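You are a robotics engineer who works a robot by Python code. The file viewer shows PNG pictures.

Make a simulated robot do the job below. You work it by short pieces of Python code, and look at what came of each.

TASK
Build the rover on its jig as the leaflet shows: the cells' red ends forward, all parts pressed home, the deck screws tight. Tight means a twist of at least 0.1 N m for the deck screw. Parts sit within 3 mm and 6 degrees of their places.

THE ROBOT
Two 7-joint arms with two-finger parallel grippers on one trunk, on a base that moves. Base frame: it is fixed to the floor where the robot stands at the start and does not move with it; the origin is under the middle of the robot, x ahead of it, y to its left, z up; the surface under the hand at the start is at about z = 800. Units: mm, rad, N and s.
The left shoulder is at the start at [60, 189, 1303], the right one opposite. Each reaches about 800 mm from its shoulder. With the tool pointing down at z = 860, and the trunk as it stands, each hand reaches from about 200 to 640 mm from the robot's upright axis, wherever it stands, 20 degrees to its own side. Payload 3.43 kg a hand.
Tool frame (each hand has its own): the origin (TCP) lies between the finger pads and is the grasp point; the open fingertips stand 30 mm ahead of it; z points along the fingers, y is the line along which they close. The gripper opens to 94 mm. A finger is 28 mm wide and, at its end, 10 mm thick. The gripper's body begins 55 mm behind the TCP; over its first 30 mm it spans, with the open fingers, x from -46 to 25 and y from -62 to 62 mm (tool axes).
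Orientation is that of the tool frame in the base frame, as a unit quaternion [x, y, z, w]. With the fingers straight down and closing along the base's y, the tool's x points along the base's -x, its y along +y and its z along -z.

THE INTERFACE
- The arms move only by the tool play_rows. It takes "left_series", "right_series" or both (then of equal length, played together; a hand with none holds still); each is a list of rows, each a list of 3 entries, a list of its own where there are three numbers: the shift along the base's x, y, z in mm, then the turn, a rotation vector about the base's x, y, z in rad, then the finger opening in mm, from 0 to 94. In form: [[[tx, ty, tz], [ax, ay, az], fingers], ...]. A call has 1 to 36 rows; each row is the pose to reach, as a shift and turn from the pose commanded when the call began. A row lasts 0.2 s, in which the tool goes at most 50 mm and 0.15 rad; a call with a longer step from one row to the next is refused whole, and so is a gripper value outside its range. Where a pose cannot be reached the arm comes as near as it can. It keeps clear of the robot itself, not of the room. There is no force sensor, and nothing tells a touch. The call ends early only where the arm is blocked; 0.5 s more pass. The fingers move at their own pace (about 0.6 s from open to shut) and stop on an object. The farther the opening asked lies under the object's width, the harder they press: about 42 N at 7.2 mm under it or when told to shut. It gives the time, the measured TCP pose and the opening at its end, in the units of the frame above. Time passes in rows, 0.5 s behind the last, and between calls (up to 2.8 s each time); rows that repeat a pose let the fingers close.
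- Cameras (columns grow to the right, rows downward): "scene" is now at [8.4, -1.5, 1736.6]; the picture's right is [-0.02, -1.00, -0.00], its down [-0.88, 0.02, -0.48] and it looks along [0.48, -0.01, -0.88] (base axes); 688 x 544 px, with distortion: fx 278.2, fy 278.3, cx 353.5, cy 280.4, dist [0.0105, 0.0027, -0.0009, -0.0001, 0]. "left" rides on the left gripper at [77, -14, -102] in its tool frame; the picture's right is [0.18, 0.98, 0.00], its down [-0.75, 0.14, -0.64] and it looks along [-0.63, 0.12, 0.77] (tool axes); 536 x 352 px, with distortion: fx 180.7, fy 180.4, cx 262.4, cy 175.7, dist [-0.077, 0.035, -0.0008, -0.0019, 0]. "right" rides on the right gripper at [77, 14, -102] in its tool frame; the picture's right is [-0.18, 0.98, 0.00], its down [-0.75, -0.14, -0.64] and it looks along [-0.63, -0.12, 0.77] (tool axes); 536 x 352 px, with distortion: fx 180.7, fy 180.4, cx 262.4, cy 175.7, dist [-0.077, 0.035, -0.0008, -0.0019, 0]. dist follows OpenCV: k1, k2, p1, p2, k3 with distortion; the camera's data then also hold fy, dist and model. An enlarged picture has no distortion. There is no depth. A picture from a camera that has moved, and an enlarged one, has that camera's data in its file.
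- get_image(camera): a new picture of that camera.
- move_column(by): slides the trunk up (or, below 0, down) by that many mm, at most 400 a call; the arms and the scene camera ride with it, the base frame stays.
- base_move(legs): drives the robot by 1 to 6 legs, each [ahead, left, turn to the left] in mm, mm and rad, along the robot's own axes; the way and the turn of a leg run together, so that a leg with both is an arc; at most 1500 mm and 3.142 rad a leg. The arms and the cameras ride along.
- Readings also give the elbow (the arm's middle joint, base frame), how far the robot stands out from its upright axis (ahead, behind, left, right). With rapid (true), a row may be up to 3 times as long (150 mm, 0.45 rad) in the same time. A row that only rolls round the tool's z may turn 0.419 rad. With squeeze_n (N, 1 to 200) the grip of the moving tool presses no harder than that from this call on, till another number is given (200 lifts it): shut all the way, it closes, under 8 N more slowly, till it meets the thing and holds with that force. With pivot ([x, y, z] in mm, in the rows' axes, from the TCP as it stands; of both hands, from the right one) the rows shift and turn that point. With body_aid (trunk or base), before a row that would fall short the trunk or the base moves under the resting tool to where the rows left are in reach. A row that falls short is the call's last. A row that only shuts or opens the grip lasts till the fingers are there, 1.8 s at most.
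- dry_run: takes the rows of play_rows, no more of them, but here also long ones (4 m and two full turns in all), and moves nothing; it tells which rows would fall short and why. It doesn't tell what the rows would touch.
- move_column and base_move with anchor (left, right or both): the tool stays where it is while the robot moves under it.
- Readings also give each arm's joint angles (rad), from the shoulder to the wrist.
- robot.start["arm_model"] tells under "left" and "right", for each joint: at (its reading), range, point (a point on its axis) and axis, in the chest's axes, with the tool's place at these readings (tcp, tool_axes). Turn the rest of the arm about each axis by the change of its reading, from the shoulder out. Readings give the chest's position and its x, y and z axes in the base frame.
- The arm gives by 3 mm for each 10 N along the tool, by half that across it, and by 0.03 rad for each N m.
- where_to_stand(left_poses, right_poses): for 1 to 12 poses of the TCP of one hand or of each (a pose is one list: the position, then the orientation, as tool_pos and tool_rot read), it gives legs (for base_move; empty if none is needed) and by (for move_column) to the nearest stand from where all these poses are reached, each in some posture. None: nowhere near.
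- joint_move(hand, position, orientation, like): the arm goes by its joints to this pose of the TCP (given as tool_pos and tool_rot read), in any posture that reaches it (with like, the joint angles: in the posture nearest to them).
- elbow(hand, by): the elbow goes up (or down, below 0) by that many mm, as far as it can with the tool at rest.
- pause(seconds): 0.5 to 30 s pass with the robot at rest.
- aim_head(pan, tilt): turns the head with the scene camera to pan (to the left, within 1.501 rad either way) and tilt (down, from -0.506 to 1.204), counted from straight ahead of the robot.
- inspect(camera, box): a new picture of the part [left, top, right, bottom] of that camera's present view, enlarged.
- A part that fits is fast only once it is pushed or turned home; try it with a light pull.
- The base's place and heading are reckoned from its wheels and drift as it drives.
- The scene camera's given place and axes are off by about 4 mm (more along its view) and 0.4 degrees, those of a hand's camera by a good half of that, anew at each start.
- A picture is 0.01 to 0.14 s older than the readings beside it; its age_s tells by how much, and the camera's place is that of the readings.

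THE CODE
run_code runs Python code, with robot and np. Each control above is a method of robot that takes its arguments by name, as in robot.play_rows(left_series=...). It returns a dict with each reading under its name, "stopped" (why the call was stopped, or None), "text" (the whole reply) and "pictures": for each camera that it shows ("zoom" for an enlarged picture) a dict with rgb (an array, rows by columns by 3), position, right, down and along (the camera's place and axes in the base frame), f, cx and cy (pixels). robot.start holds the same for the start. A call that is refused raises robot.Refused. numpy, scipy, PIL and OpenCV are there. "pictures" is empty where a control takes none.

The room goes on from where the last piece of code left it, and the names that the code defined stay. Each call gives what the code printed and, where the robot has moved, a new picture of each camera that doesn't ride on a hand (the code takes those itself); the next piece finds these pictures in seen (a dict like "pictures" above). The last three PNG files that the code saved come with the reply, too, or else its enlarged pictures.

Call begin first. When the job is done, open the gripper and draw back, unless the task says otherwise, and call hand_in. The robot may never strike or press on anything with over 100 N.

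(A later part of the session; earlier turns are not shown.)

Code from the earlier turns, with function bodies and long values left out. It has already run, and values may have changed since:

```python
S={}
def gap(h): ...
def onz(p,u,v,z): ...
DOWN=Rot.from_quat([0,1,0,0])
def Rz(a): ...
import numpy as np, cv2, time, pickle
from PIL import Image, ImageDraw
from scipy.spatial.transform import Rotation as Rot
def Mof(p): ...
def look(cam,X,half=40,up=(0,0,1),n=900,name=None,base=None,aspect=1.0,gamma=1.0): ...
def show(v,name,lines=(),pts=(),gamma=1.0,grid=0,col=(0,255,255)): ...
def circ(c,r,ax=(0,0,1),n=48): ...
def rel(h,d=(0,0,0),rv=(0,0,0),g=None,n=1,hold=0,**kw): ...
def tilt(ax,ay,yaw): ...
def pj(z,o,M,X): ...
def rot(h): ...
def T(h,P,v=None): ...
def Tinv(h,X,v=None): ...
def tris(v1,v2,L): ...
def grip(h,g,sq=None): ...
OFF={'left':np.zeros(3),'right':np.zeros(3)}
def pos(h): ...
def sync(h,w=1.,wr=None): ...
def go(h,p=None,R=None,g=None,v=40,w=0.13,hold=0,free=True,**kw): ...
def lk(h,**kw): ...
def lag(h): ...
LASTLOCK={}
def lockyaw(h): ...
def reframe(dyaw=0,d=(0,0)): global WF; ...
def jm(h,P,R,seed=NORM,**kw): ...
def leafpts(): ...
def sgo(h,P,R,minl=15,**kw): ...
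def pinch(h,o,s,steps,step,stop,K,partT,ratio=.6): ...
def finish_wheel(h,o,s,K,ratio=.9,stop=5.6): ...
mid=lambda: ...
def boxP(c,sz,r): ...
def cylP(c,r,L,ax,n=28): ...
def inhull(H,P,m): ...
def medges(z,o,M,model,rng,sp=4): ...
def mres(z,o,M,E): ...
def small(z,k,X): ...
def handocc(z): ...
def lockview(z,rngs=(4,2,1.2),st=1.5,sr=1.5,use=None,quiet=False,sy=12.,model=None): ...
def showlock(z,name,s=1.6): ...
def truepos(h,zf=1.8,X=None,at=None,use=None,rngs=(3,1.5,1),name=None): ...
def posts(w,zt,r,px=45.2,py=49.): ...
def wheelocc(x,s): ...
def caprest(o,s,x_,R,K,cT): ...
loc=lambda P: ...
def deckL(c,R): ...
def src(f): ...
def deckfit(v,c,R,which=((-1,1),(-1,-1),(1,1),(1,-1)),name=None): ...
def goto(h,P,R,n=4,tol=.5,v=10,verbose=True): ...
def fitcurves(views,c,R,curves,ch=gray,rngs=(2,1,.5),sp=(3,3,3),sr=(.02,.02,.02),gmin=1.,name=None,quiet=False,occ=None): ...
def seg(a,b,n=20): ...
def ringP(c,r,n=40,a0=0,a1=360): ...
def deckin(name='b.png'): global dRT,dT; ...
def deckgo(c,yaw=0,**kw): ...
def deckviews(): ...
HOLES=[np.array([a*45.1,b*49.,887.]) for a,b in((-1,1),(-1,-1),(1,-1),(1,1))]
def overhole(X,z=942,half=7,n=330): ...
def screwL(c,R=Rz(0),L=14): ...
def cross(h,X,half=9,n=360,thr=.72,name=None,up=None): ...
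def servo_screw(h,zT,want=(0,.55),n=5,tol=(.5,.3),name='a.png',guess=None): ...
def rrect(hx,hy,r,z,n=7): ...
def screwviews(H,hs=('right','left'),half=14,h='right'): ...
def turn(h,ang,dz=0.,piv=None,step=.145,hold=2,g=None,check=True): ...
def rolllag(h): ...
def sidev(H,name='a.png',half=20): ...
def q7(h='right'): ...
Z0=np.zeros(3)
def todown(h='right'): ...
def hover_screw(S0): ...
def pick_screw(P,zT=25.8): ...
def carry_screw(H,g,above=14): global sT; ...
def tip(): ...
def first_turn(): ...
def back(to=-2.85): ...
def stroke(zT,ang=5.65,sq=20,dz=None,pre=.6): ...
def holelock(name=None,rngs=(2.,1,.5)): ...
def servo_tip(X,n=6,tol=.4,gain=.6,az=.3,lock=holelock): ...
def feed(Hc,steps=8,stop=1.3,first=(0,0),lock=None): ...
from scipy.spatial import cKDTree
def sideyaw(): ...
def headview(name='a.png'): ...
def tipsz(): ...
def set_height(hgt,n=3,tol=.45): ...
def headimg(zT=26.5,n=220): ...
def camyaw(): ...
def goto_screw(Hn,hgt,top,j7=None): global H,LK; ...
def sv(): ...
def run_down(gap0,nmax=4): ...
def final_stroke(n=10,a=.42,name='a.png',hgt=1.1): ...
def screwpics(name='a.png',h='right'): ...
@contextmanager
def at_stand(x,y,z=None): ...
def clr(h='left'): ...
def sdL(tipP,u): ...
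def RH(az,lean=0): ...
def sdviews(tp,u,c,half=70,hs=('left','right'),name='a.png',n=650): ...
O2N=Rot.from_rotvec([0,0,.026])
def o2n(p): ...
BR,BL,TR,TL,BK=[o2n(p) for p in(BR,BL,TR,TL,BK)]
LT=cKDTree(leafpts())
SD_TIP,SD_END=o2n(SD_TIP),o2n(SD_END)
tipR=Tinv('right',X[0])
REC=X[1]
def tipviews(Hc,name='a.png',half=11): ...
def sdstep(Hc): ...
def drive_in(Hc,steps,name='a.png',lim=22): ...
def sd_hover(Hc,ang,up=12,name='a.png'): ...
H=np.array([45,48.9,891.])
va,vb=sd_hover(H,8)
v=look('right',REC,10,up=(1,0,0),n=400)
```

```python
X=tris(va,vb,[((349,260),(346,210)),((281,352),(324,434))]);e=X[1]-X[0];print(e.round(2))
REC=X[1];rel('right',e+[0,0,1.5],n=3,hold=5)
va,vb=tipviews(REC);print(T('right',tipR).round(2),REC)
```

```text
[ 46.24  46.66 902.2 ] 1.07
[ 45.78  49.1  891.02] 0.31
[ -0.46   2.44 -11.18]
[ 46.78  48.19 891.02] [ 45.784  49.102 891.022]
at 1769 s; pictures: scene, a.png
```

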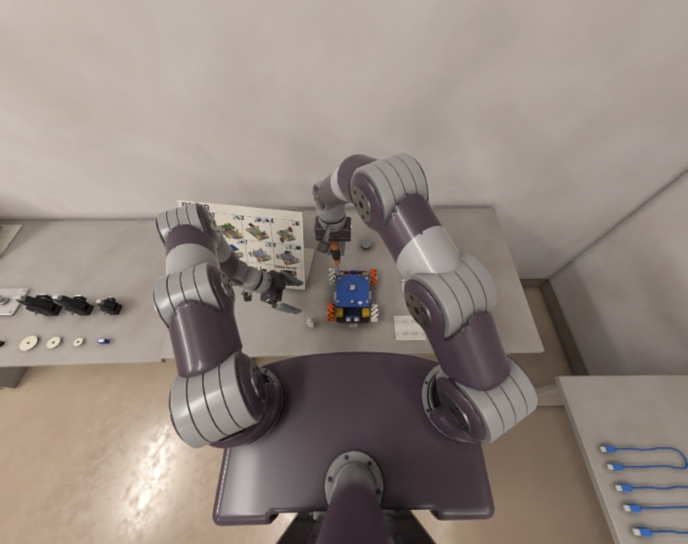

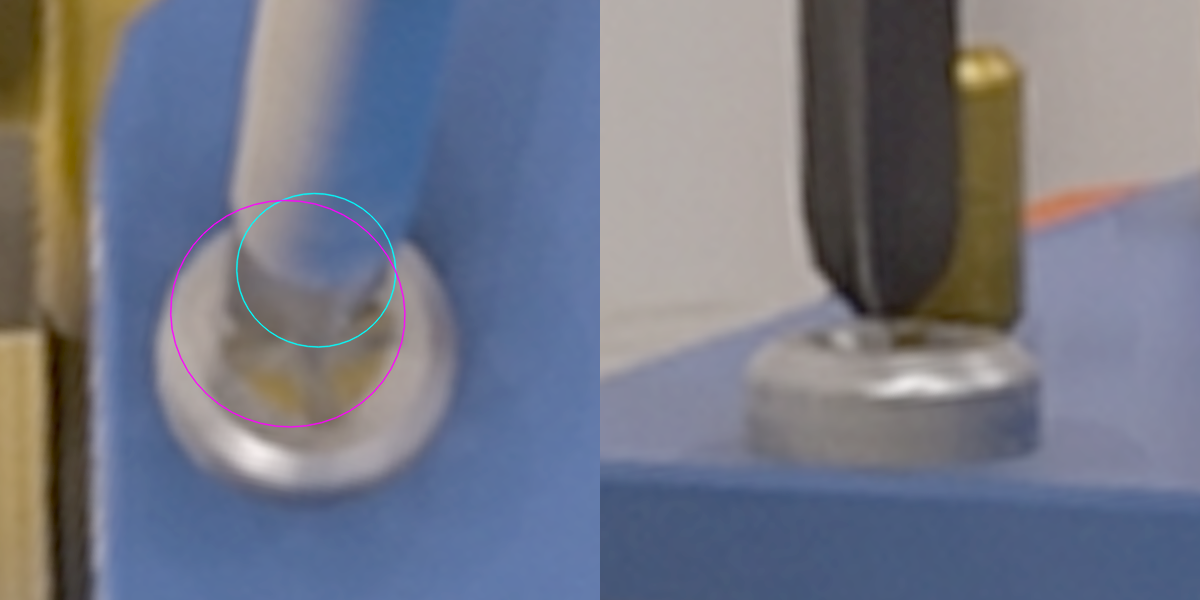

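```python
def seat(dxy,depth=4.0,press=2.0):
    sync('right',1);z0=pos('right')[2]
    rel('right',(dxy[0],dxy[1],-2),n=2,hold=2);print((pos('right')[2]-z0).round(1),lag('right').round(1))
    rel('right',(0,0,-(depth-2)),n=2,hold=2);print((pos('right')[2]-z0).round(1),lag('right').round(1))
    rel('right',(0,0,-press),n=2,hold=2);print((pos('right')[2]-z0).round(1),lag('right').round(1))
seat((-.6,0),3.7,2.0)
grip('right',0,sq=20)
drive_in(REC,(.2,.2,.2,.2,.2),lim=25)
```

```text
-1.2 [-0.4  1.   0.8]
-2.4 [-0.9  0.5  1.3]
-3.6 [-1.1  1.4  2.1]
grip right 0 -> 28.7
0.759 28.7 [-1.9 -5.2 11.4] [-1.5  1.6  1.8] chassis 3.2
0.944 28.7 [ 2.2 -4.2 16.3] [-0.6  0.5  2.3] chassis 4.5
1.152 28.7 [-0.2 -3.8  9. ] [-0.3  1.   2.5] chassis 11.2
1.347 28.7 [-3.5 -5.5 19.8] [-1.1  1.5  2.2] chassis 11.1
1.553 28.7 [-5.9 -6.8 15.3] [-0.3  2.1  2.6] chassis 12.0
at 1779 s; pictures: scene, a.png
```

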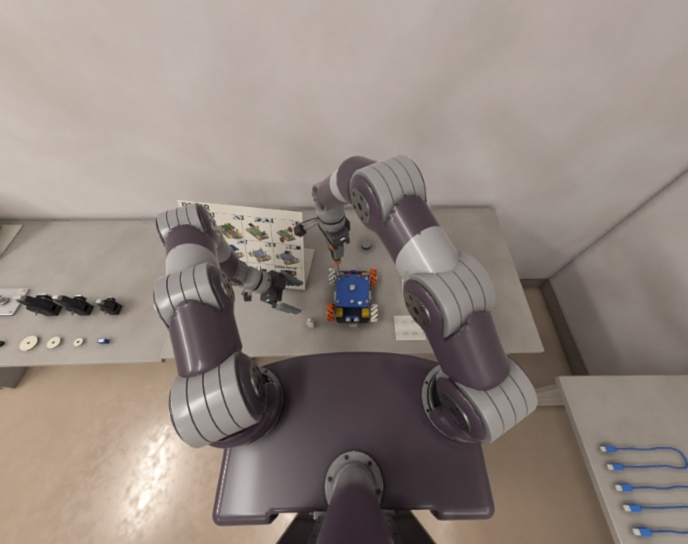

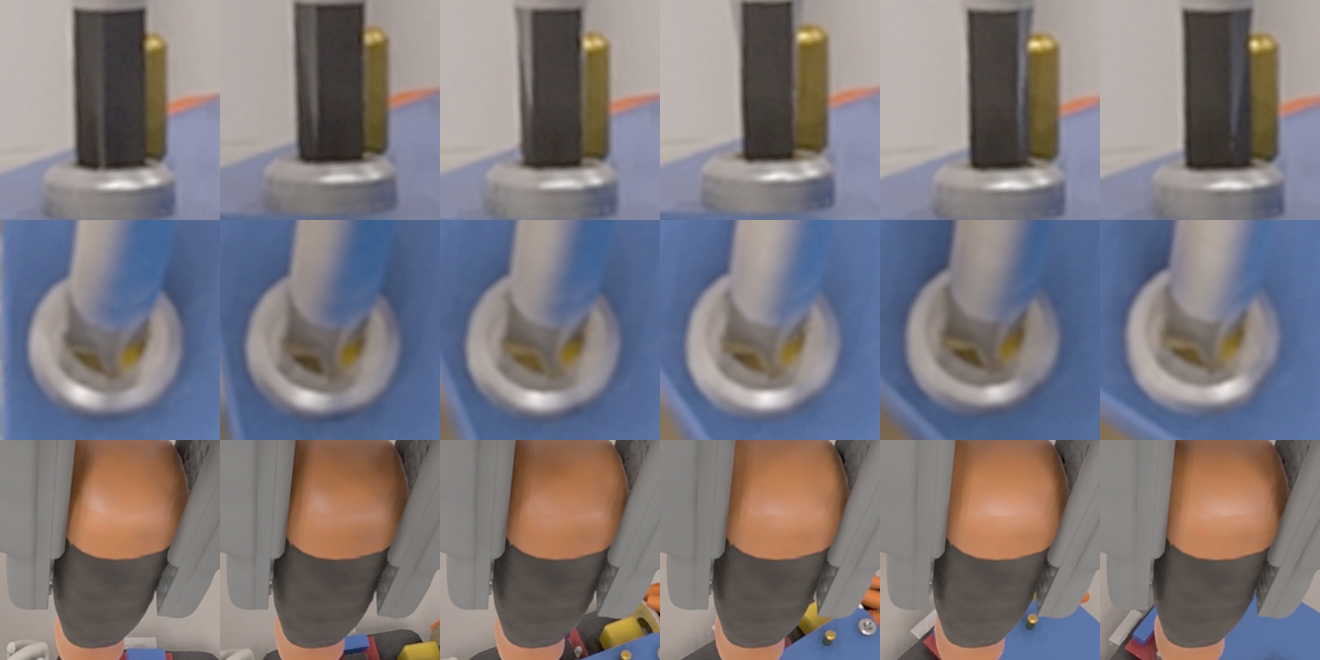

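```python
rel('right',(0,0,1.3),hold=1)
grip('right',0,sq=10)
drive_in(REC,(.12,.12,.12),lim=25)
```

```text
grip right 0 -> 28.7
1.665 29.4 [-2.7  1.  13.2] [-1.5  2.3  0.5] chassis 22.8
1.787 29.1 [ 0.7 -4.2  8.8] [-1.2  2.6  1.4] chassis 23.6
1.913 29.2 [-2.7 -3.1  4.3] [-1.8  2.3  0.5] chassis 21.4
at 1784 s; pictures: scene, a.png
```

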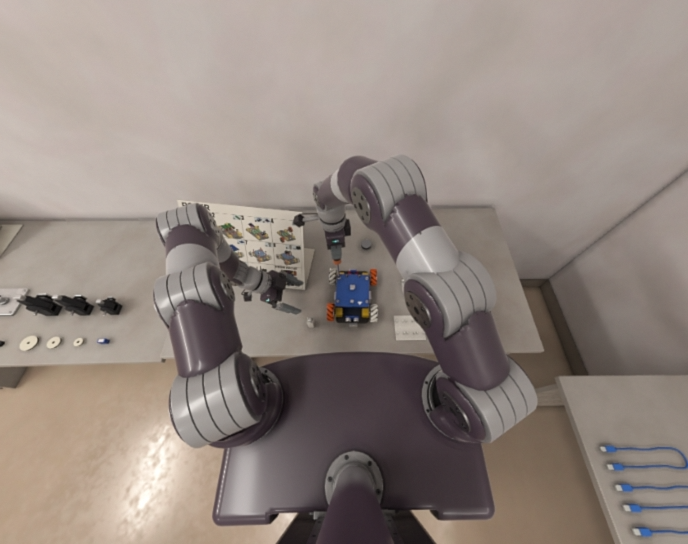

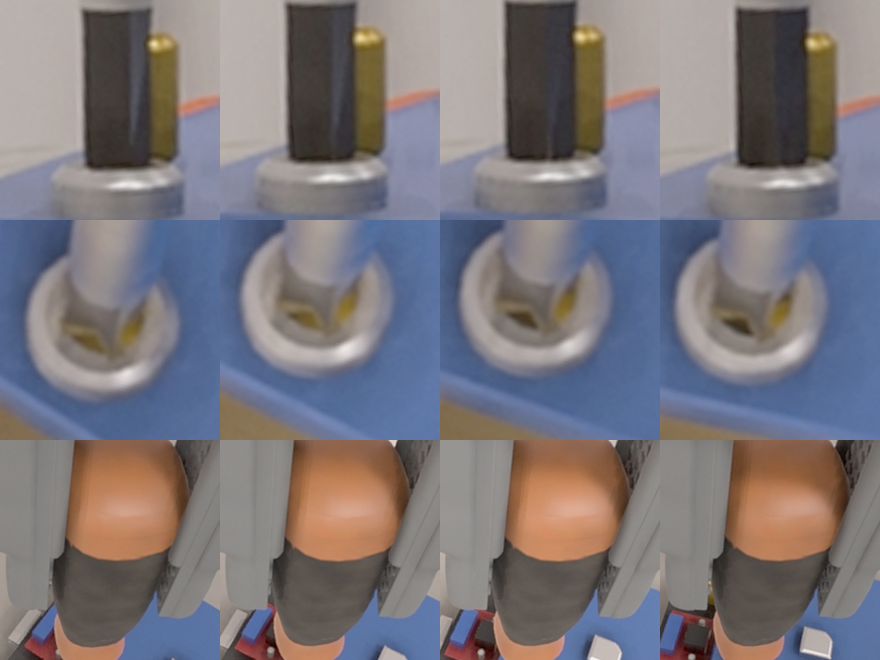

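```python
turn('right',-.06,0,piv=tipR*[1,1,0],hold=1)
grip('right',0,sq=200)
rel('right',(0,0,6),n=2,hold=1);rel('right',(0,0,34),n=3,hold=1)
go('right',[20,-60,1130],DOWN,v=20,w=.14,hold=4)
v=look('right',o2n([45,49,891]),12,up=(1,0,0),n=400);show(v,'b.png',gamma=.6)
lk('left',X=(0,0,880),rngs=(5,3,1.5,1));print(OFF['left'].round(1),lockyaw('left').round(1))
b=look('left',(0,40,860),125,n=1200,aspect=.55);show(b,'a.png',gamma=.55)
```

```text
grip right 0 -> 28.6
[ 0.5 -0.  -1. ] [ 0.1 -0.1 22.2]
at 1789 s; pictures: scene, b.png, a.png
```

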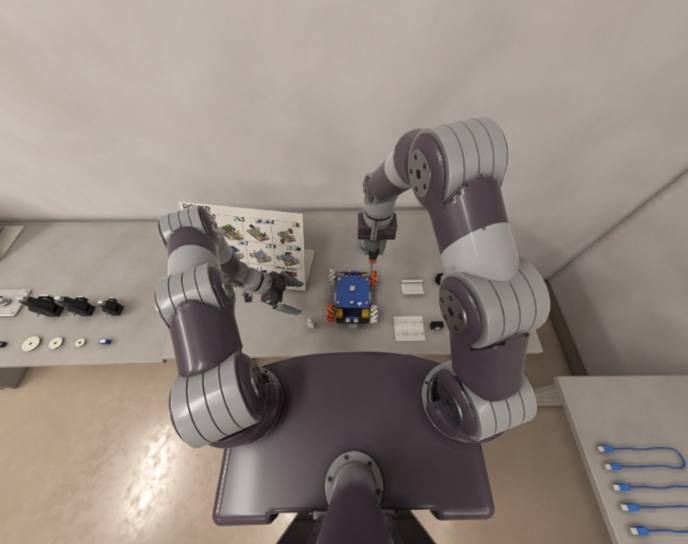

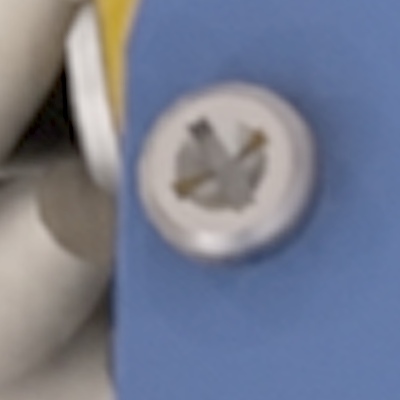

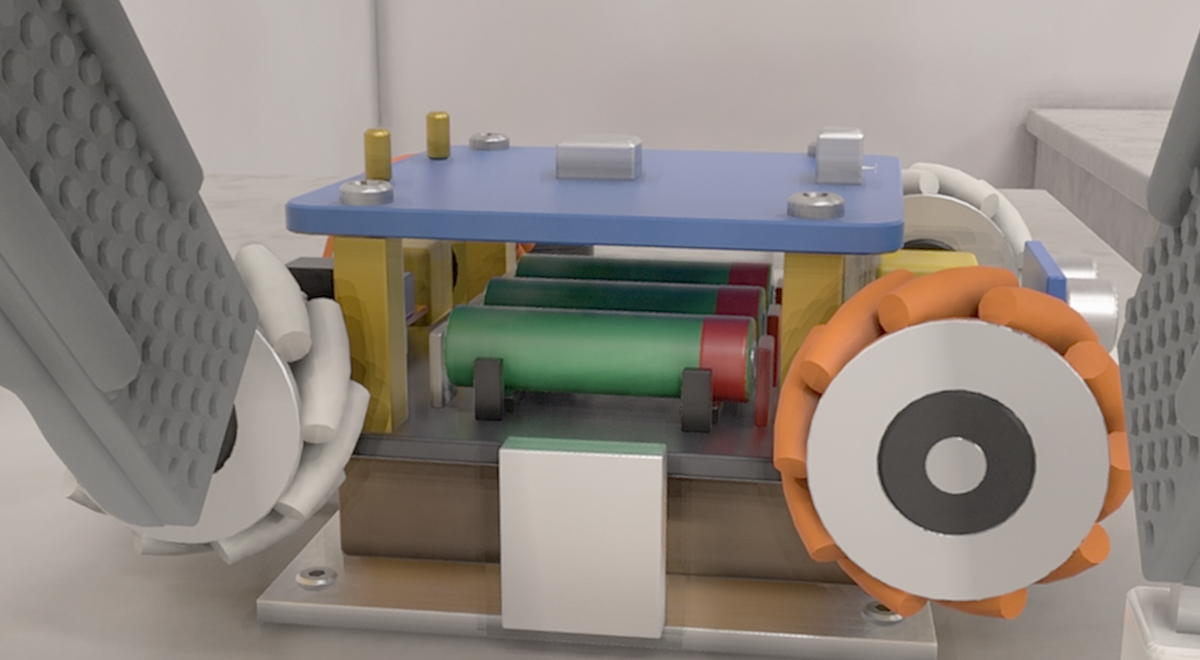

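```python
go('right',[20,-190,1130],DOWN,v=30)
OBS=tilt(-42,0,-90);OBSQ=np.array([.3,.8,.5,1.8,-1.7,-.65,-.43])
sgo('left',[-110,230,1050],OBS,v=30)
jm('left',[-90,170,1060],DOWN)
sgo('left',[30,20,975],DOWN,g=16,v=30,hold=4)
t=truepos('left',X=(0,0,880),rngs=(6,3,1.5,1),name='c.png');d=t-pos('left');yw=lockyaw('left');print(d.round(1),yw.round(1),LASTLOCK['left']['lockq'])
def rechassis(dy,d=(0,0)):
    global BR,BL,TR,TL,BK,LT,SD_TIP,SD_END,O2N
    reframe(-dy,d);r=Rot.from_rotvec([0,0,dy/1e3]);O2N=r*O2N
    BR,BL,TR,TL,BK,SD_TIP,SD_END=[r.apply(p) for p in(BR,BL,TR,TL,BK,SD_TIP,SD_END)];LT=cKDTree(leafpts())
rechassis(22)
lk('left',X=(0,0,880),rngs=(4,2,1));sync('left',1);print(OFF,lockyaw('left').round(1))
sgo('left',[45,49,925],DOWN,v=12,hold=4);lk('left',X=(10,0,880),rngs=(4,2,1))
P,v=cross('left',np.array([45,49,891.]),name='b.png');print(Tinv('left',P).round(2),S['left_joint angles'])
```

```text
jm [-0.07  0.37  0.63  1.93 -0.01  0.2   0.05] 0.0
left [ -88.904  169.323 1060.443] z [ 0.001  0.002 -1.   ] y [0.004 1.    0.002] gap 94.1 q [-0.077  0.417  0.539  1.993 -0.012  0.19   0.056]
[ 0.4 -1.5 -1.3] [-0.   0.4 23.3] (141, 0.12)
{'left': array([ 1.319, -2.185, -2.271]), 'right': array([-0.132, -1.073,  0.342])} [0.  0.4 1.3]
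[-0.78 -1.95 33.5 ] [-0.323, 1.147, 0.346, 1.204, -0.002, 0.443, 0.271]
at 1802 s; pictures: scene, c.png, b.png
```

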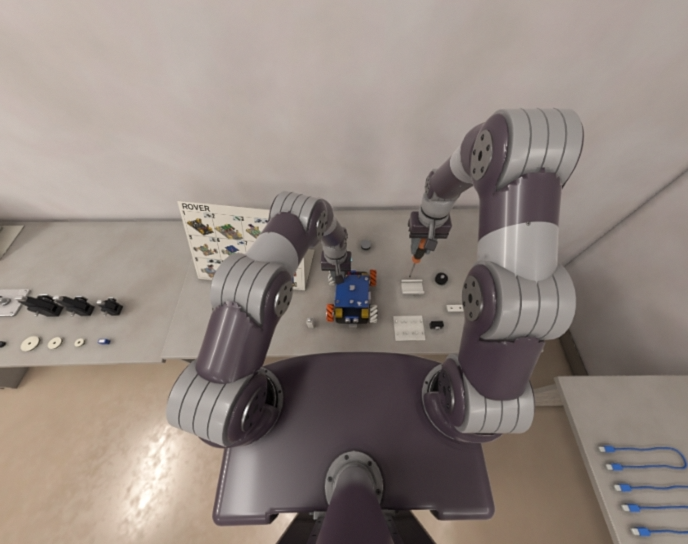

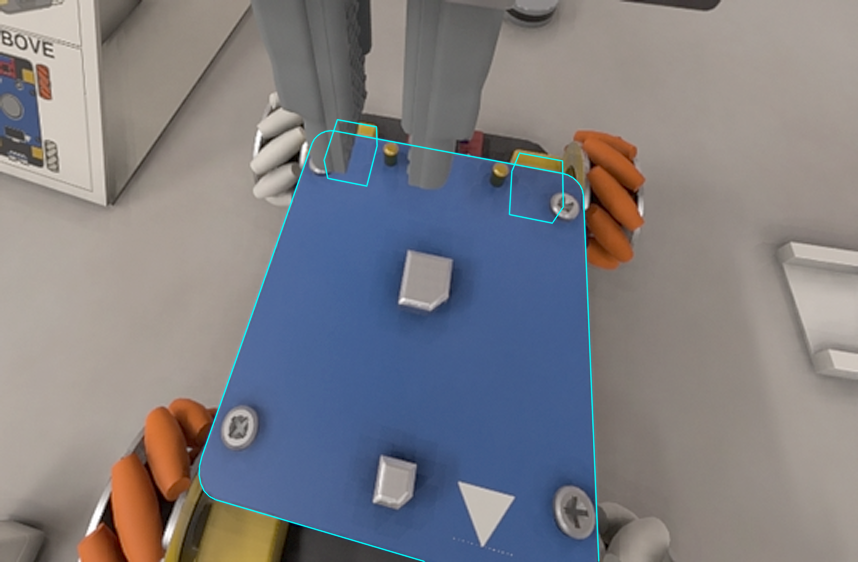

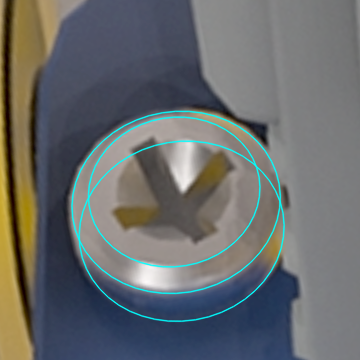

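```python
def rectify(h,X,n=330):
    P,v=cross(h,X);P=X if P is None else P
    g=np.linspace(-7,7,n);yy,xx=np.meshgrid(-g,-g);Q=np.stack([xx+P[0],yy+P[1],0*xx+P[2]],-1).reshape(-1,3)
    uv=pj(v,v['position'],Mof(v),Q)[0].reshape(n,n,2).astype(np.float32)
    return (255*(cv2.remap(v['rgb'],uv[...,0],uv[...,1],cv2.INTER_CUBIC)/255.)**.6).astype(np.uint8)
def fingertest(h,Hc,ang=.7,name='a.png'):
    w=(0,.1 if h=='left' else .55);kw=dict(X=(10 if Hc[0]>0 else -20,0,880),rngs=(4,2,1))
    lk(h,**kw);zT=Tinv(h,Hc)[2];P,v=cross(h,Hc)
    servo_screw(h,zT,want=w,n=3,tol=(1,.6),name=None,guess=Tinv(h,P))
    for i in range(3):
        lk(h,**kw);e=888.0-T(h,[0,0,30])[2];print('tips over deck',round(1.1-e,1))
        if abs(e)<.5 or i==2: break
        rel(h,(0,0,e*.9),n=2,hold=3)
    servo_screw(h,27,want=w,n=3,tol=(.8,.5),name=None);a=rectify(h,T(h,[0,w[1],27]))
    grip(h,0,sq=200);g0=gap(h);turn(h,ang,0,piv=Z0);print('gap',g0,gap(h));grip(h,16)
    rel(h,(0,0,7),n=2);turn(h,-ang,0,piv=Z0,hold=3);b=rectify(h,T(h,[0,w[1],34]))
    Image.fromarray(np.hstack([a,b])).save(name)
fingertest('left',np.array([45,49,891.]))
```

```text
screw in tool [-0.78 -1.92 33.51] [6.  5.1]
screw in tool [-0.52  0.07 33.51] [6.  5.1]
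tips over deck 7.8
tips over deck 2.3
tips over deck 0.9
screw in tool [-1.16  0.83 27.  ] [6. 5.]
screw in tool [-1.71  0.47 27.  ] [6. 5.]
screw in tool [ 0.19 -0.8  27.  ] [6. 5.]
grip left 0 -> 9.4
gap 9.4 9.0
grip left 16 -> 15.9
at 1814 s; pictures: scene, a.png
```

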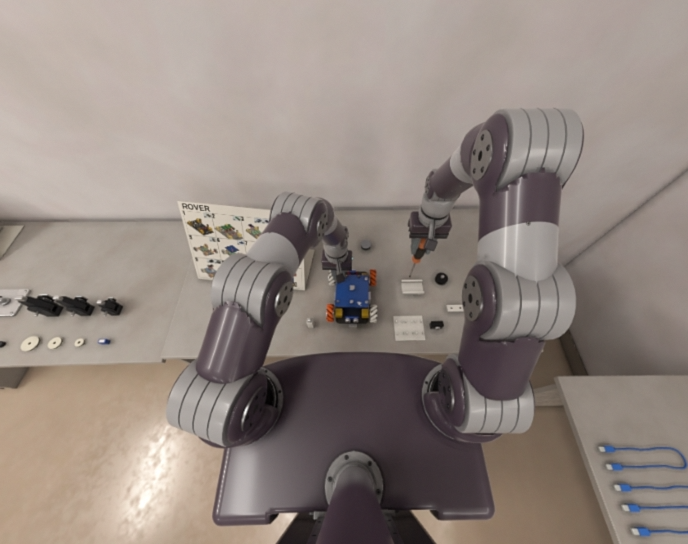

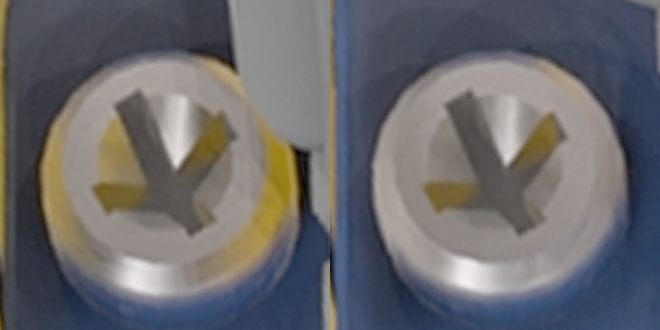

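```python
rel('left',(0,0,40),n=3)
sgo('left',[-90,170,1060],DOWN,g=94,v=35)
jm('left',[-110,240,1050],OBS,seed=OBSQ)
sgo('left',[-25,205,960],OBS,v=30);sgo('left',[-25,200,908],OBS,v=25,hold=3)
lk('left',X=(0,0,880),rngs=(6,3,1.5,1));print(OFF['left'].round(1),lockyaw('left').round(1))
go('right',[0,-10,1125],DOWN,v=25,hold=4);lk('right',rngs=(6,3,1.5,1),X=(0,0,880),zf=2.6);OFF['right'][2]=0;sync('right',1);print(OFF['right'])
H=np.array([45,-48.9,891.])
va,vb=sd_hover(H,16)
```

```text
jm [ 0.57  0.9   0.14  1.97 -2.31 -0.82  0.16] 0.0
left [-109.964  240.471 1050.645] z [ 0.002 -0.67  -0.743] y [ 1.     0.004 -0.001] gap 94.0 q [ 0.569  0.874  0.161  1.96  -2.304 -0.824  0.164]
[-0.4 -0.4 -0.2] [-0.5 -0.6 -6.8]
[ 0.633 -1.312  0.   ]
at 1830 s; pictures: scene, a.png
```

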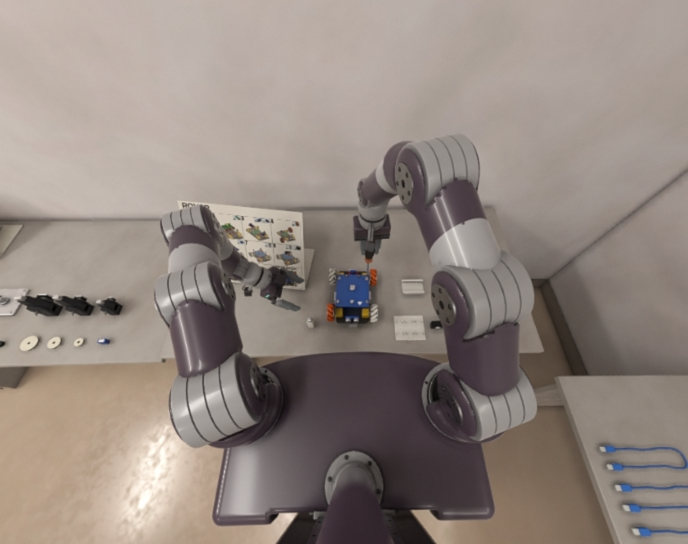

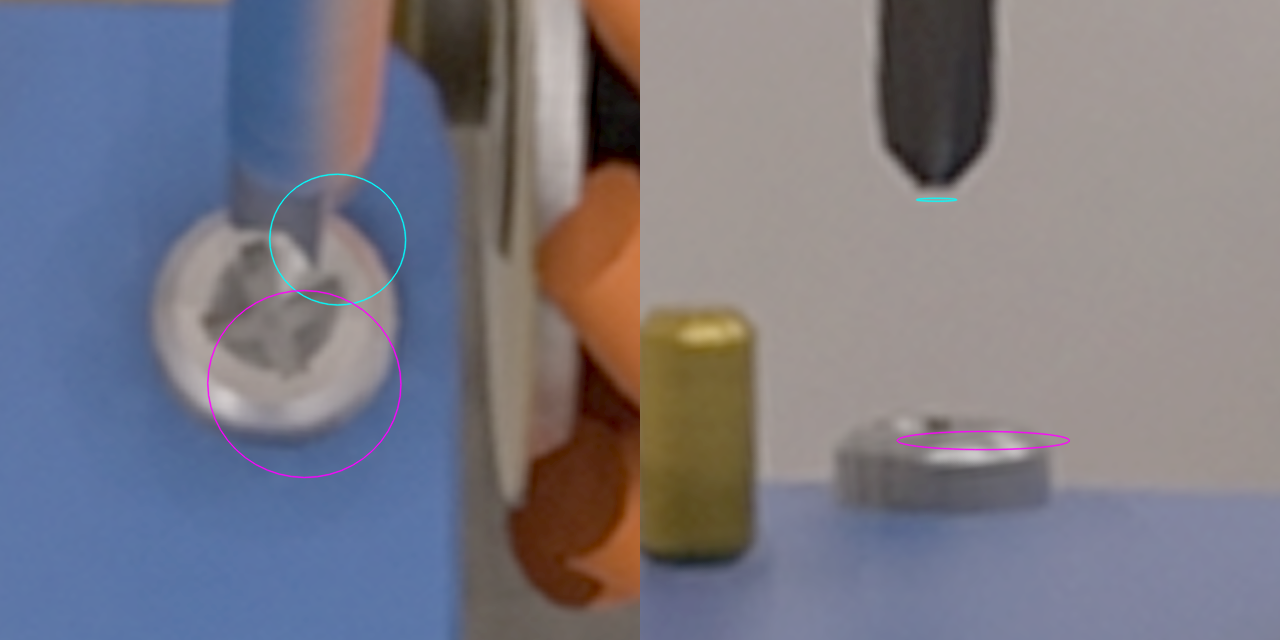

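```python
X=tris(va,vb,[((298,216),(296,186)),((274,308),(303,425))]);e=X[1]-X[0];print(e.round(2))
tipR=Tinv('right',onz(va,298,216,T('right',tipR)[2]));print(tipR)
REC=onz(va,274,308,T('right',tipR)[2]+e[2]);rel('right',e+[0,0,2.],n=3,hold=5)
va,vb=tipviews(REC);print(T('right',tipR).round(2),REC)
```

```text
[ 48.15 -48.5  903.93] 0.86
[ 47.46 -47.68 892.  ] 0.71
[ -0.69   0.82 -11.93]
[ -2.795  -0.109 189.   ]
[ 48.99 -47.51 892.16] [ 48.457 -47.563 891.01 ]
at 1832 s; pictures: scene, a.png
```

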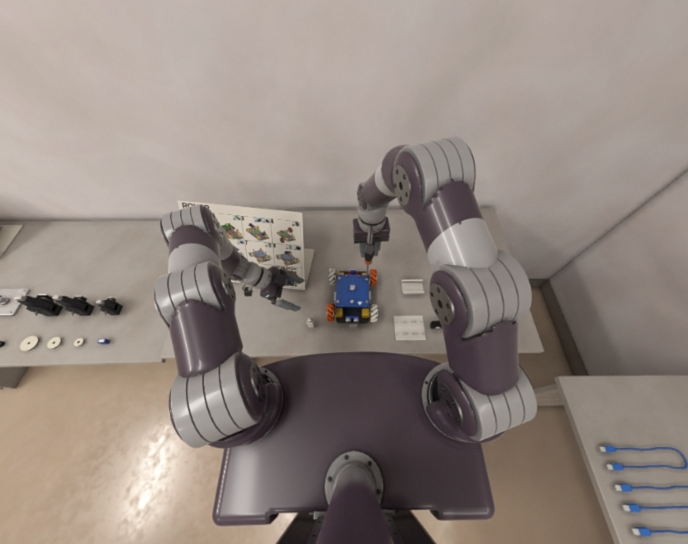

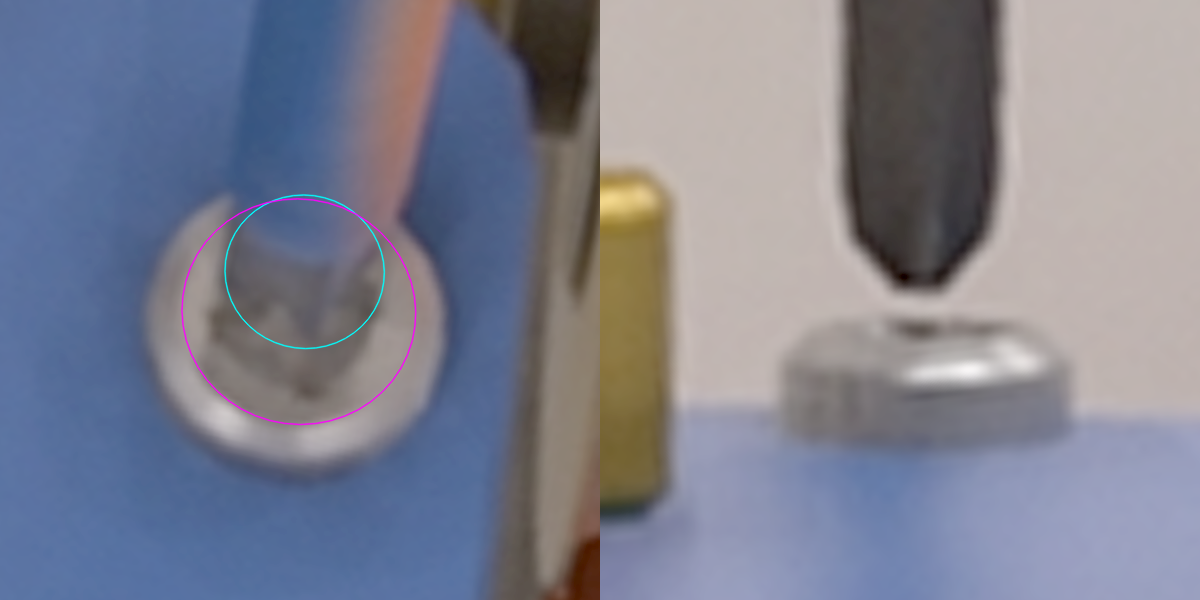

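```python
seat((-.3,.1),4.5,3.0)
grip('right',0,sq=28)
drive_in(REC,(.22,.22,.22,.22,.2),lim=30)
turn('right',-.06,0,piv=tipR*[1,1,0],hold=1);grip('right',0,sq=200)
rel('right',(0,0,7),n=2,hold=1);rel('right',(0,0,24),n=3,hold=1)
RECp=REC;H=np.array([-45,-48.9,891.])+[2.5,1,0]
va,vb=sd_hover(H,6,name='b.png')
v=look('right',RECp,12,up=(1,0,0),n=400);show(v,'c.png',gamma=.6)
```

```text
-2.5 [-0.7 -0.5 -0.5]
-4.1 [-0.5 -0.   0.4]
-5.0 [-0.2 -0.8  2.5]
grip right 0 -> 28.8
0.461 28.8 [-3.5 -0.8  6.7] [-0.7 -0.5  2. ] chassis -1.3
0.675 28.8 [-2.2 -0.3 11.2] [-0.5 -0.6  2.2] chassis -2.6
0.888 28.8 [-0.  -0.5 15.7] [-1.4 -1.2  1.7] chassis -3.9
1.127 28.8 [-4.6 -4.1  8.1] [-0.8 -0.2  2.6] chassis -1.9
1.321 28.8 [-5.   0.2 13.3] [-1.5 -0.4  2.1] chassis -2.7
grip right 0 -> 28.5
at 1849 s; pictures: scene, a.png, b.png, c.png
```

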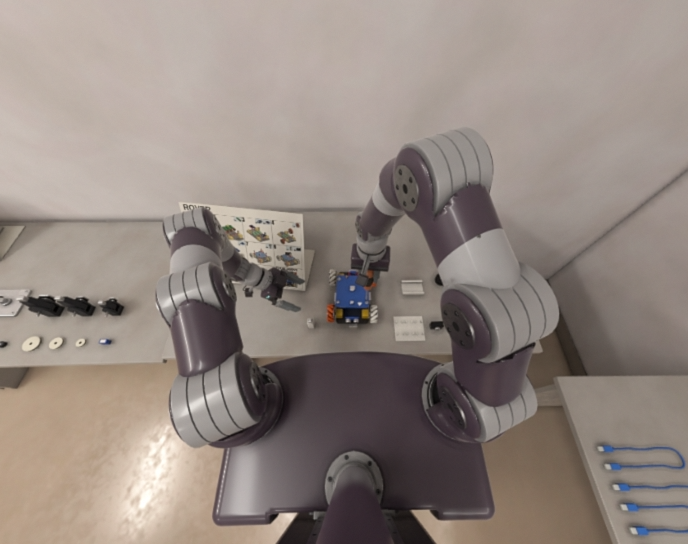

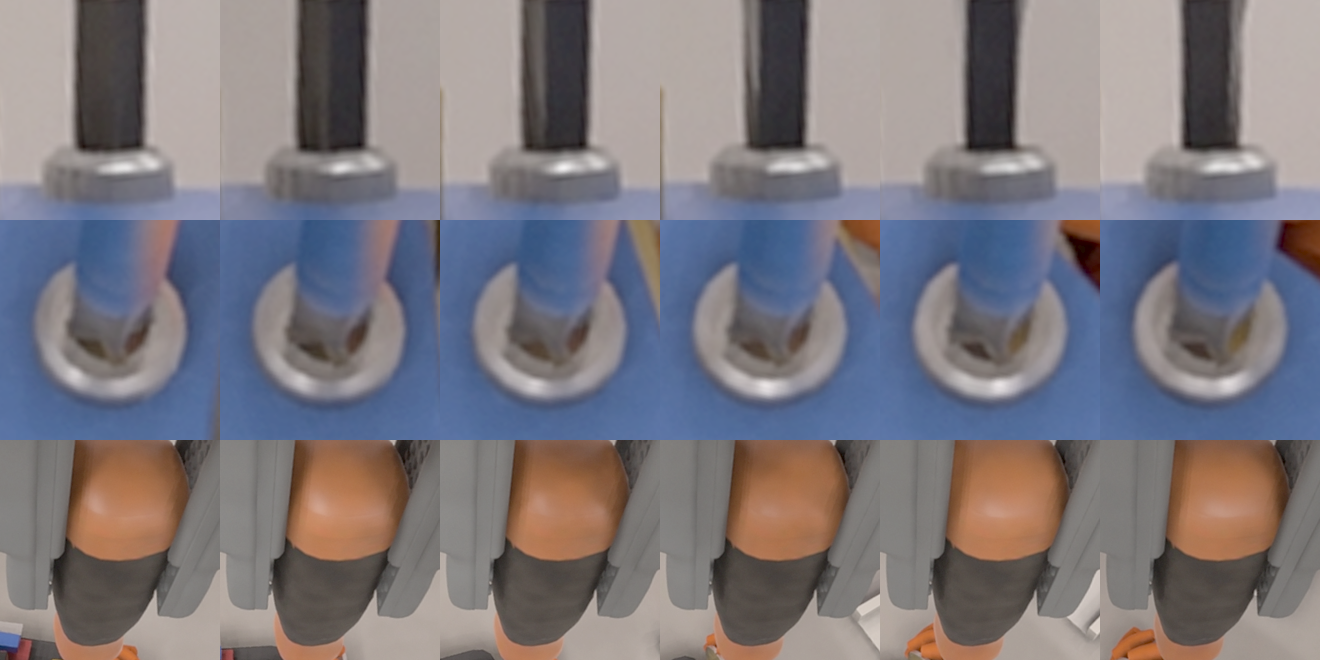

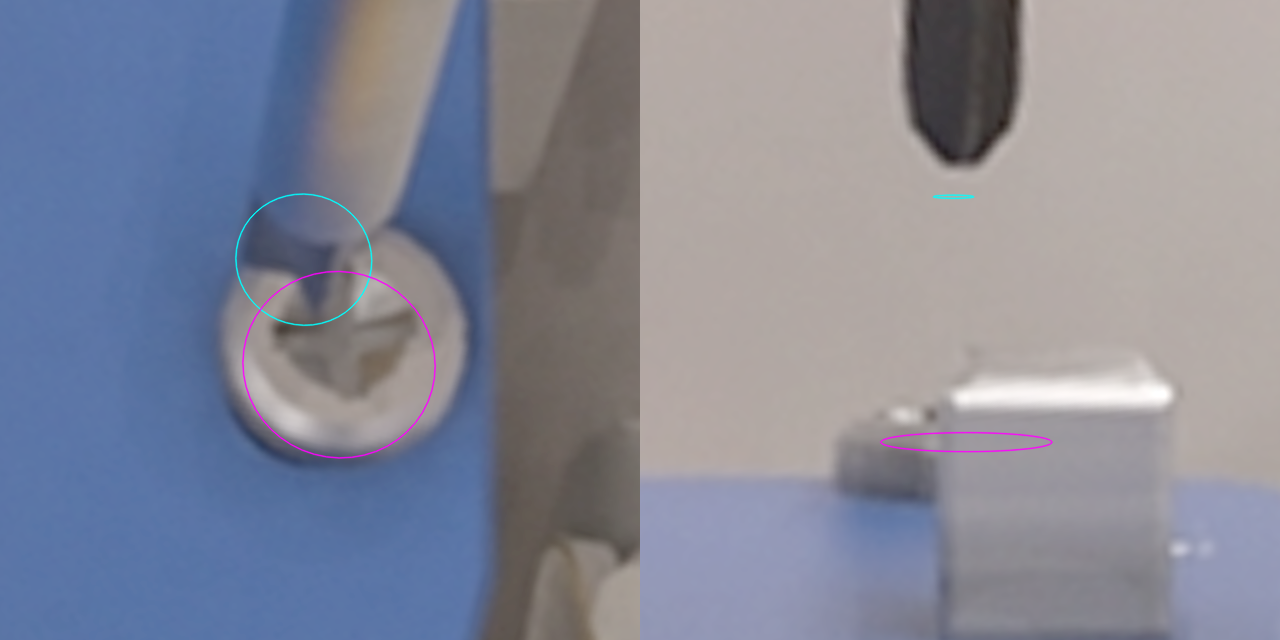

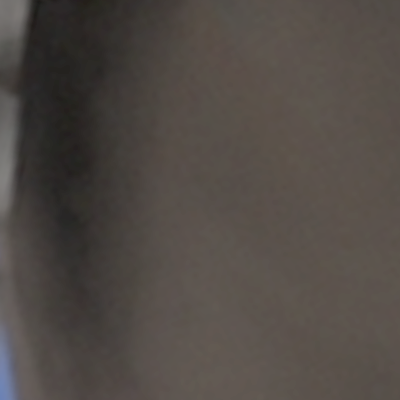

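```python
X=tris(va,vb,[((307,268),(322,163)),((346,331),(305,415))]);e=X[1]-X[0];print(e.round(2))
REC=onz(va,346,331,T('right',tipR)[2]+e[2]);rel('right',e+[0,0,2.],n=3,hold=5)
va,vb=tipviews(REC);print(T('right',tipR).round(2),REC)
```

```text
[-42.18 -45.48 905.24] 0.11
[-41.4  -48.13 892.33] 0.06
[  0.78  -2.65 -12.91]
[-40.95 -49.29 892.02] [-40.885 -48.258 890.661]
at 1851 s; pictures: scene, a.png
```

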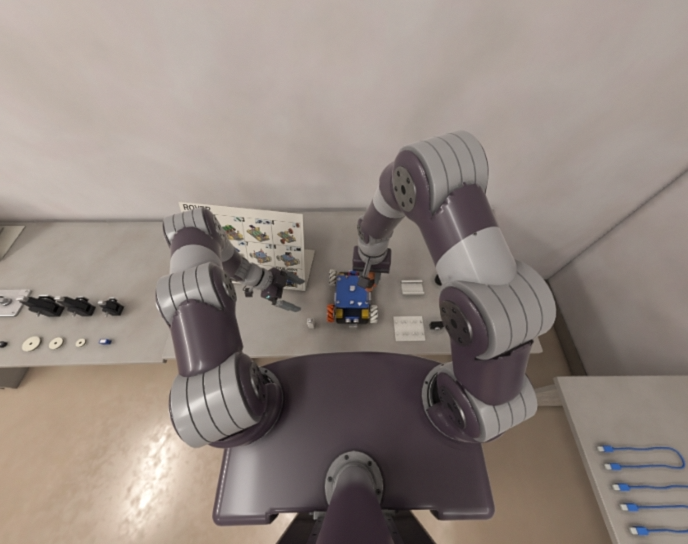

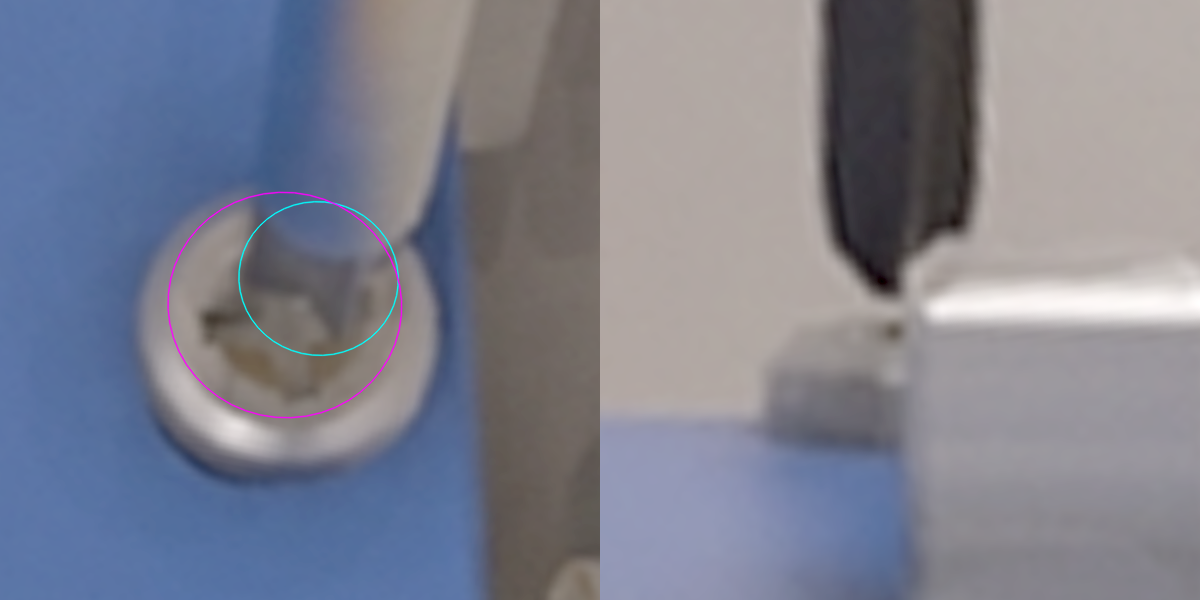

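```python
seat((-.4,.9),4.5,3.0)
grip('right',0,sq=28)
drive_in(REC,(.22,.22,.22,.22,.2),lim=30)
turn('right',-.06,0,piv=tipR*[1,1,0],hold=1);grip('right',0,sq=200)
rel('right',(0,0,7),n=2,hold=1);rel('right',(0,0,24),n=3,hold=1)
H=np.array([-45,48.9,891.])+[3,1,0]
va,vb=sd_hover(H,-35,name='b.png')
```

```text
-2.3 [-0.3  0.3 -0.3]
-4.8 [-0.4 -0.  -0.3]
-5.6 [-0.8 -2.6  1.9]
grip right 0 -> 28.8
0.71 28.8 [-3.1 -2.5 11.3] [-0.9 -2.3  1.7] chassis -2.1
0.935 28.8 [-3.3 -1.6  8.2] [-2.1 -2.5  1.3] chassis -0.8
1.154 28.8 [-4.3 -1.2 13.1] [-1.3 -1.8  1.9] chassis 0.3
1.351 28.8 [ 3.5 -1.1 11.5] [-1.5 -3.3  1.3] chassis 0.7
1.555 28.8 [ 0.5 -1.8 17.9] [-1.  -2.4  1.8] chassis 0.2
grip right 0 -> 28.7
at 1868 s; pictures: scene, a.png, b.png
```

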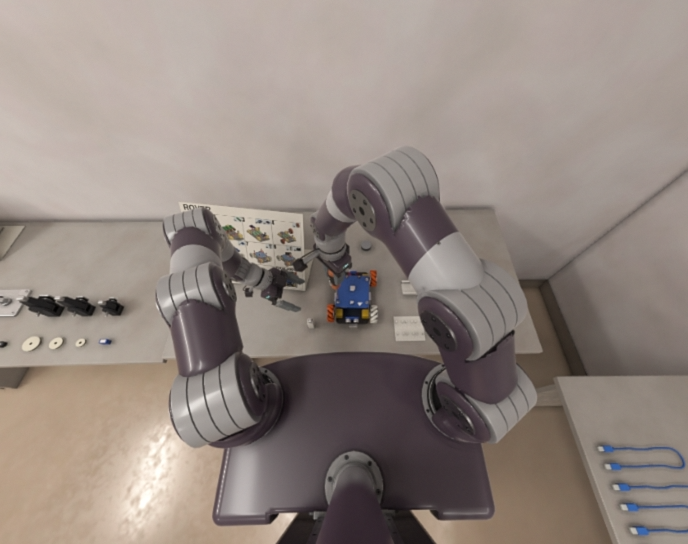

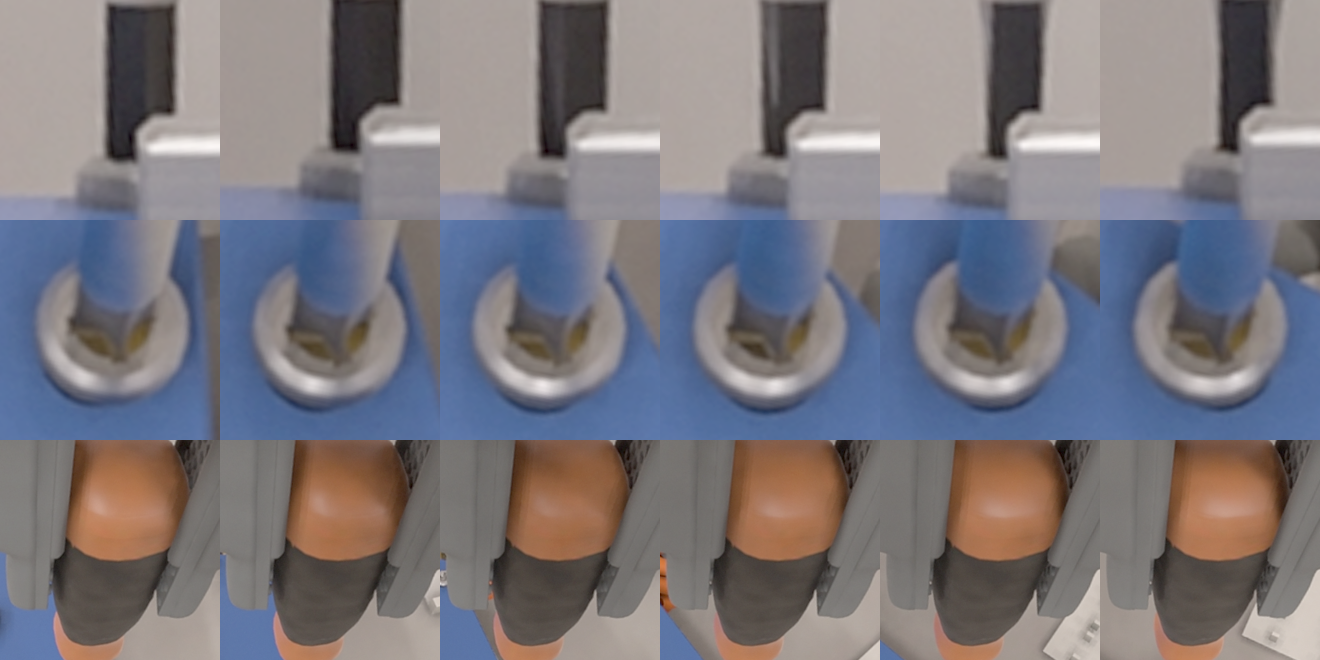

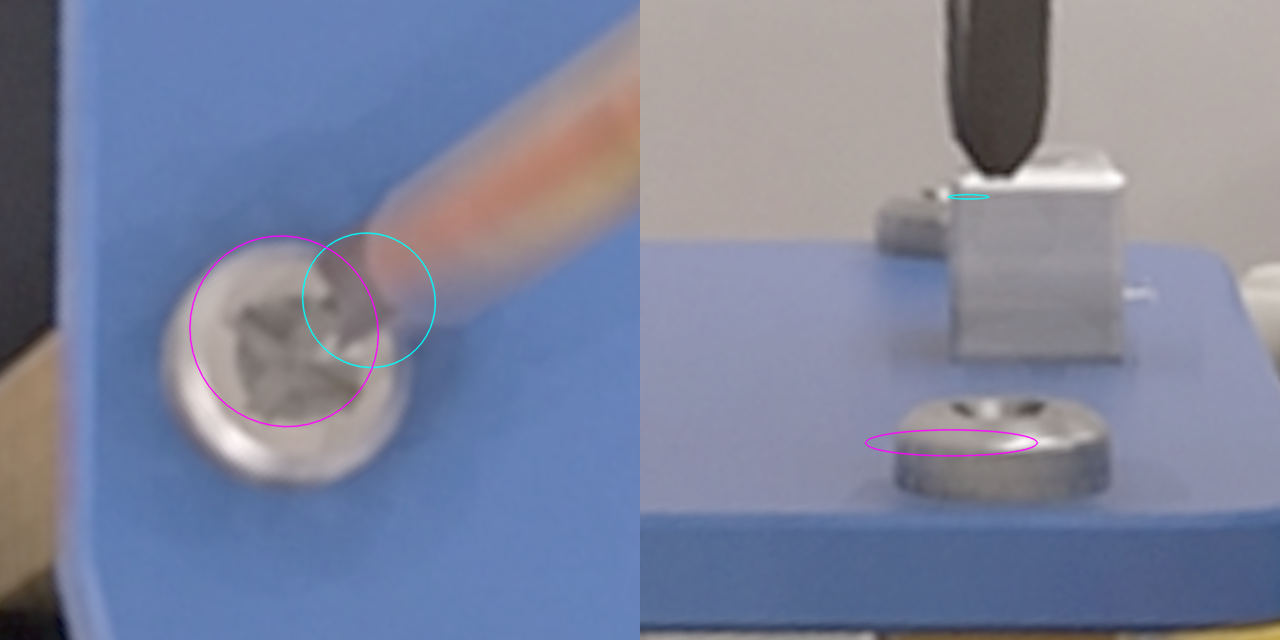

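```python
X=tris(va,vb,[((360,306),(358,177)),((293,355),(362,408))]);e=X[1]-X[0];print(e.round(2))
REC=onz(va,293,355,T('right',tipR)[2]+e[2]);rel('right',e+[0,0,2.],n=3,hold=5)
va,vb=tipviews(REC);print(T('right',tipR).round(2),REC)
```

```text
[-43.66  49.56 904.44] 0.7
[-43.97  49.93 892.83] 0.59
[ -0.31   0.37 -11.6 ]
[-44.16  50.44 894.05] [-43.199  49.643 891.727]
at 1869 s; pictures: scene, a.png
```

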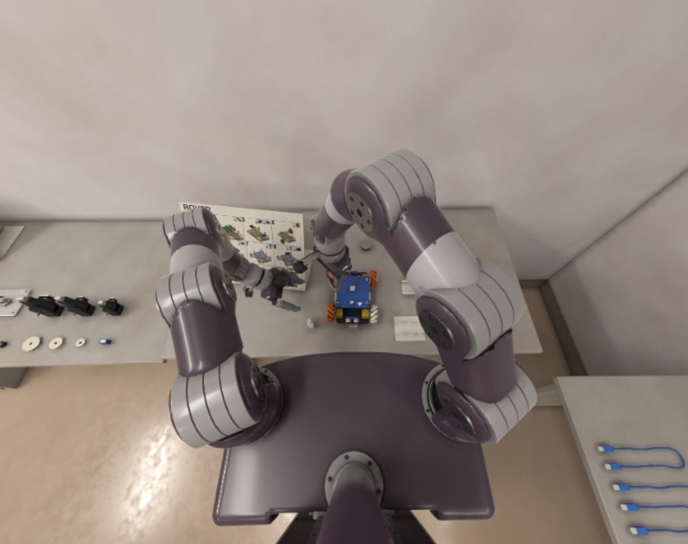

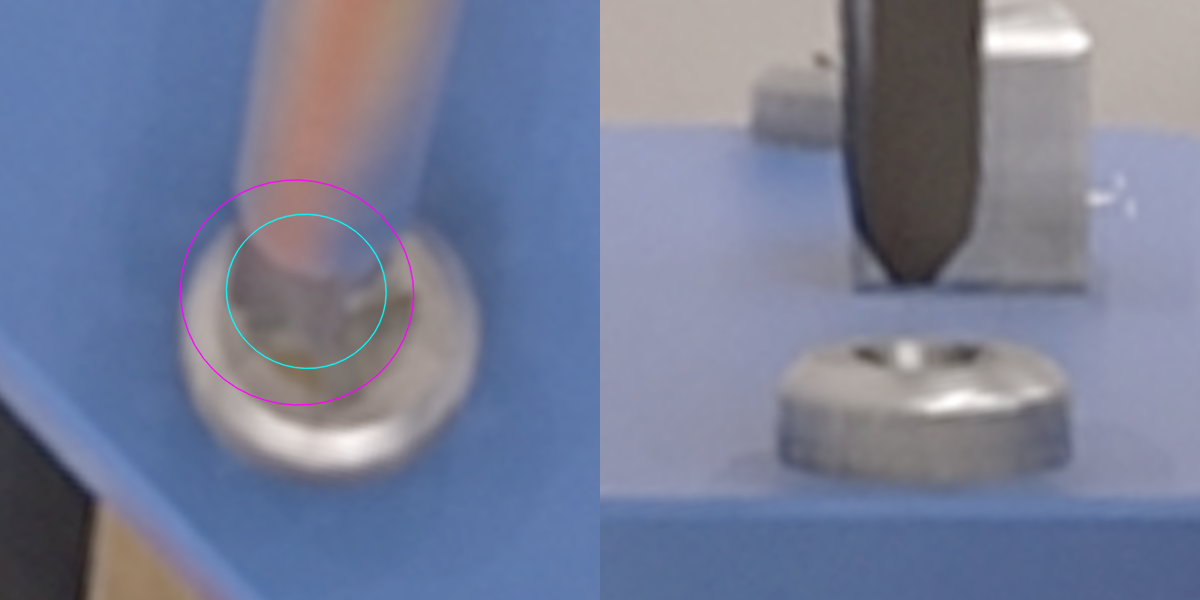

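```python
seat((-.5,-.8),5.8,3.0)
grip('right',0,sq=28)
drive_in(REC,(.22,.2),lim=30)
turn('right',-.06,0,piv=tipR*[1,1,0],hold=1);grip('right',0,sq=200)
rel('right',(0,0,7),n=2,hold=1);rel('right',(0,0,30),n=3,hold=1)
go('right',[60,-5,1120],DOWN,v=20,w=.14,hold=5)
lk('right',rngs=(6,3,1.5,1),X=(0,0,880),zf=2.6)
Image.fromarray(np.hstack([rectify('right',X+[0,0,4.1]) for X in HOLES])).save('b.png')
```

```text
-2.3 [-1.  -0.6 -0.3]
-5.1 [ 0.7 -1.1  0.7]
-6.0 [0.3 0.  2.8]
grip right 0 -> 28.8
1.628 28.8 [-3.8  3.2 10.7] [1.2 0.3 3.2] chassis 2.3
1.808 28.8 [ 1.   4.8 17.9] [ 1.9 -0.9  2.6] chassis 0.2
grip right 0 -> 28.5
at 1882 s; pictures: scene, a.png, b.png
```

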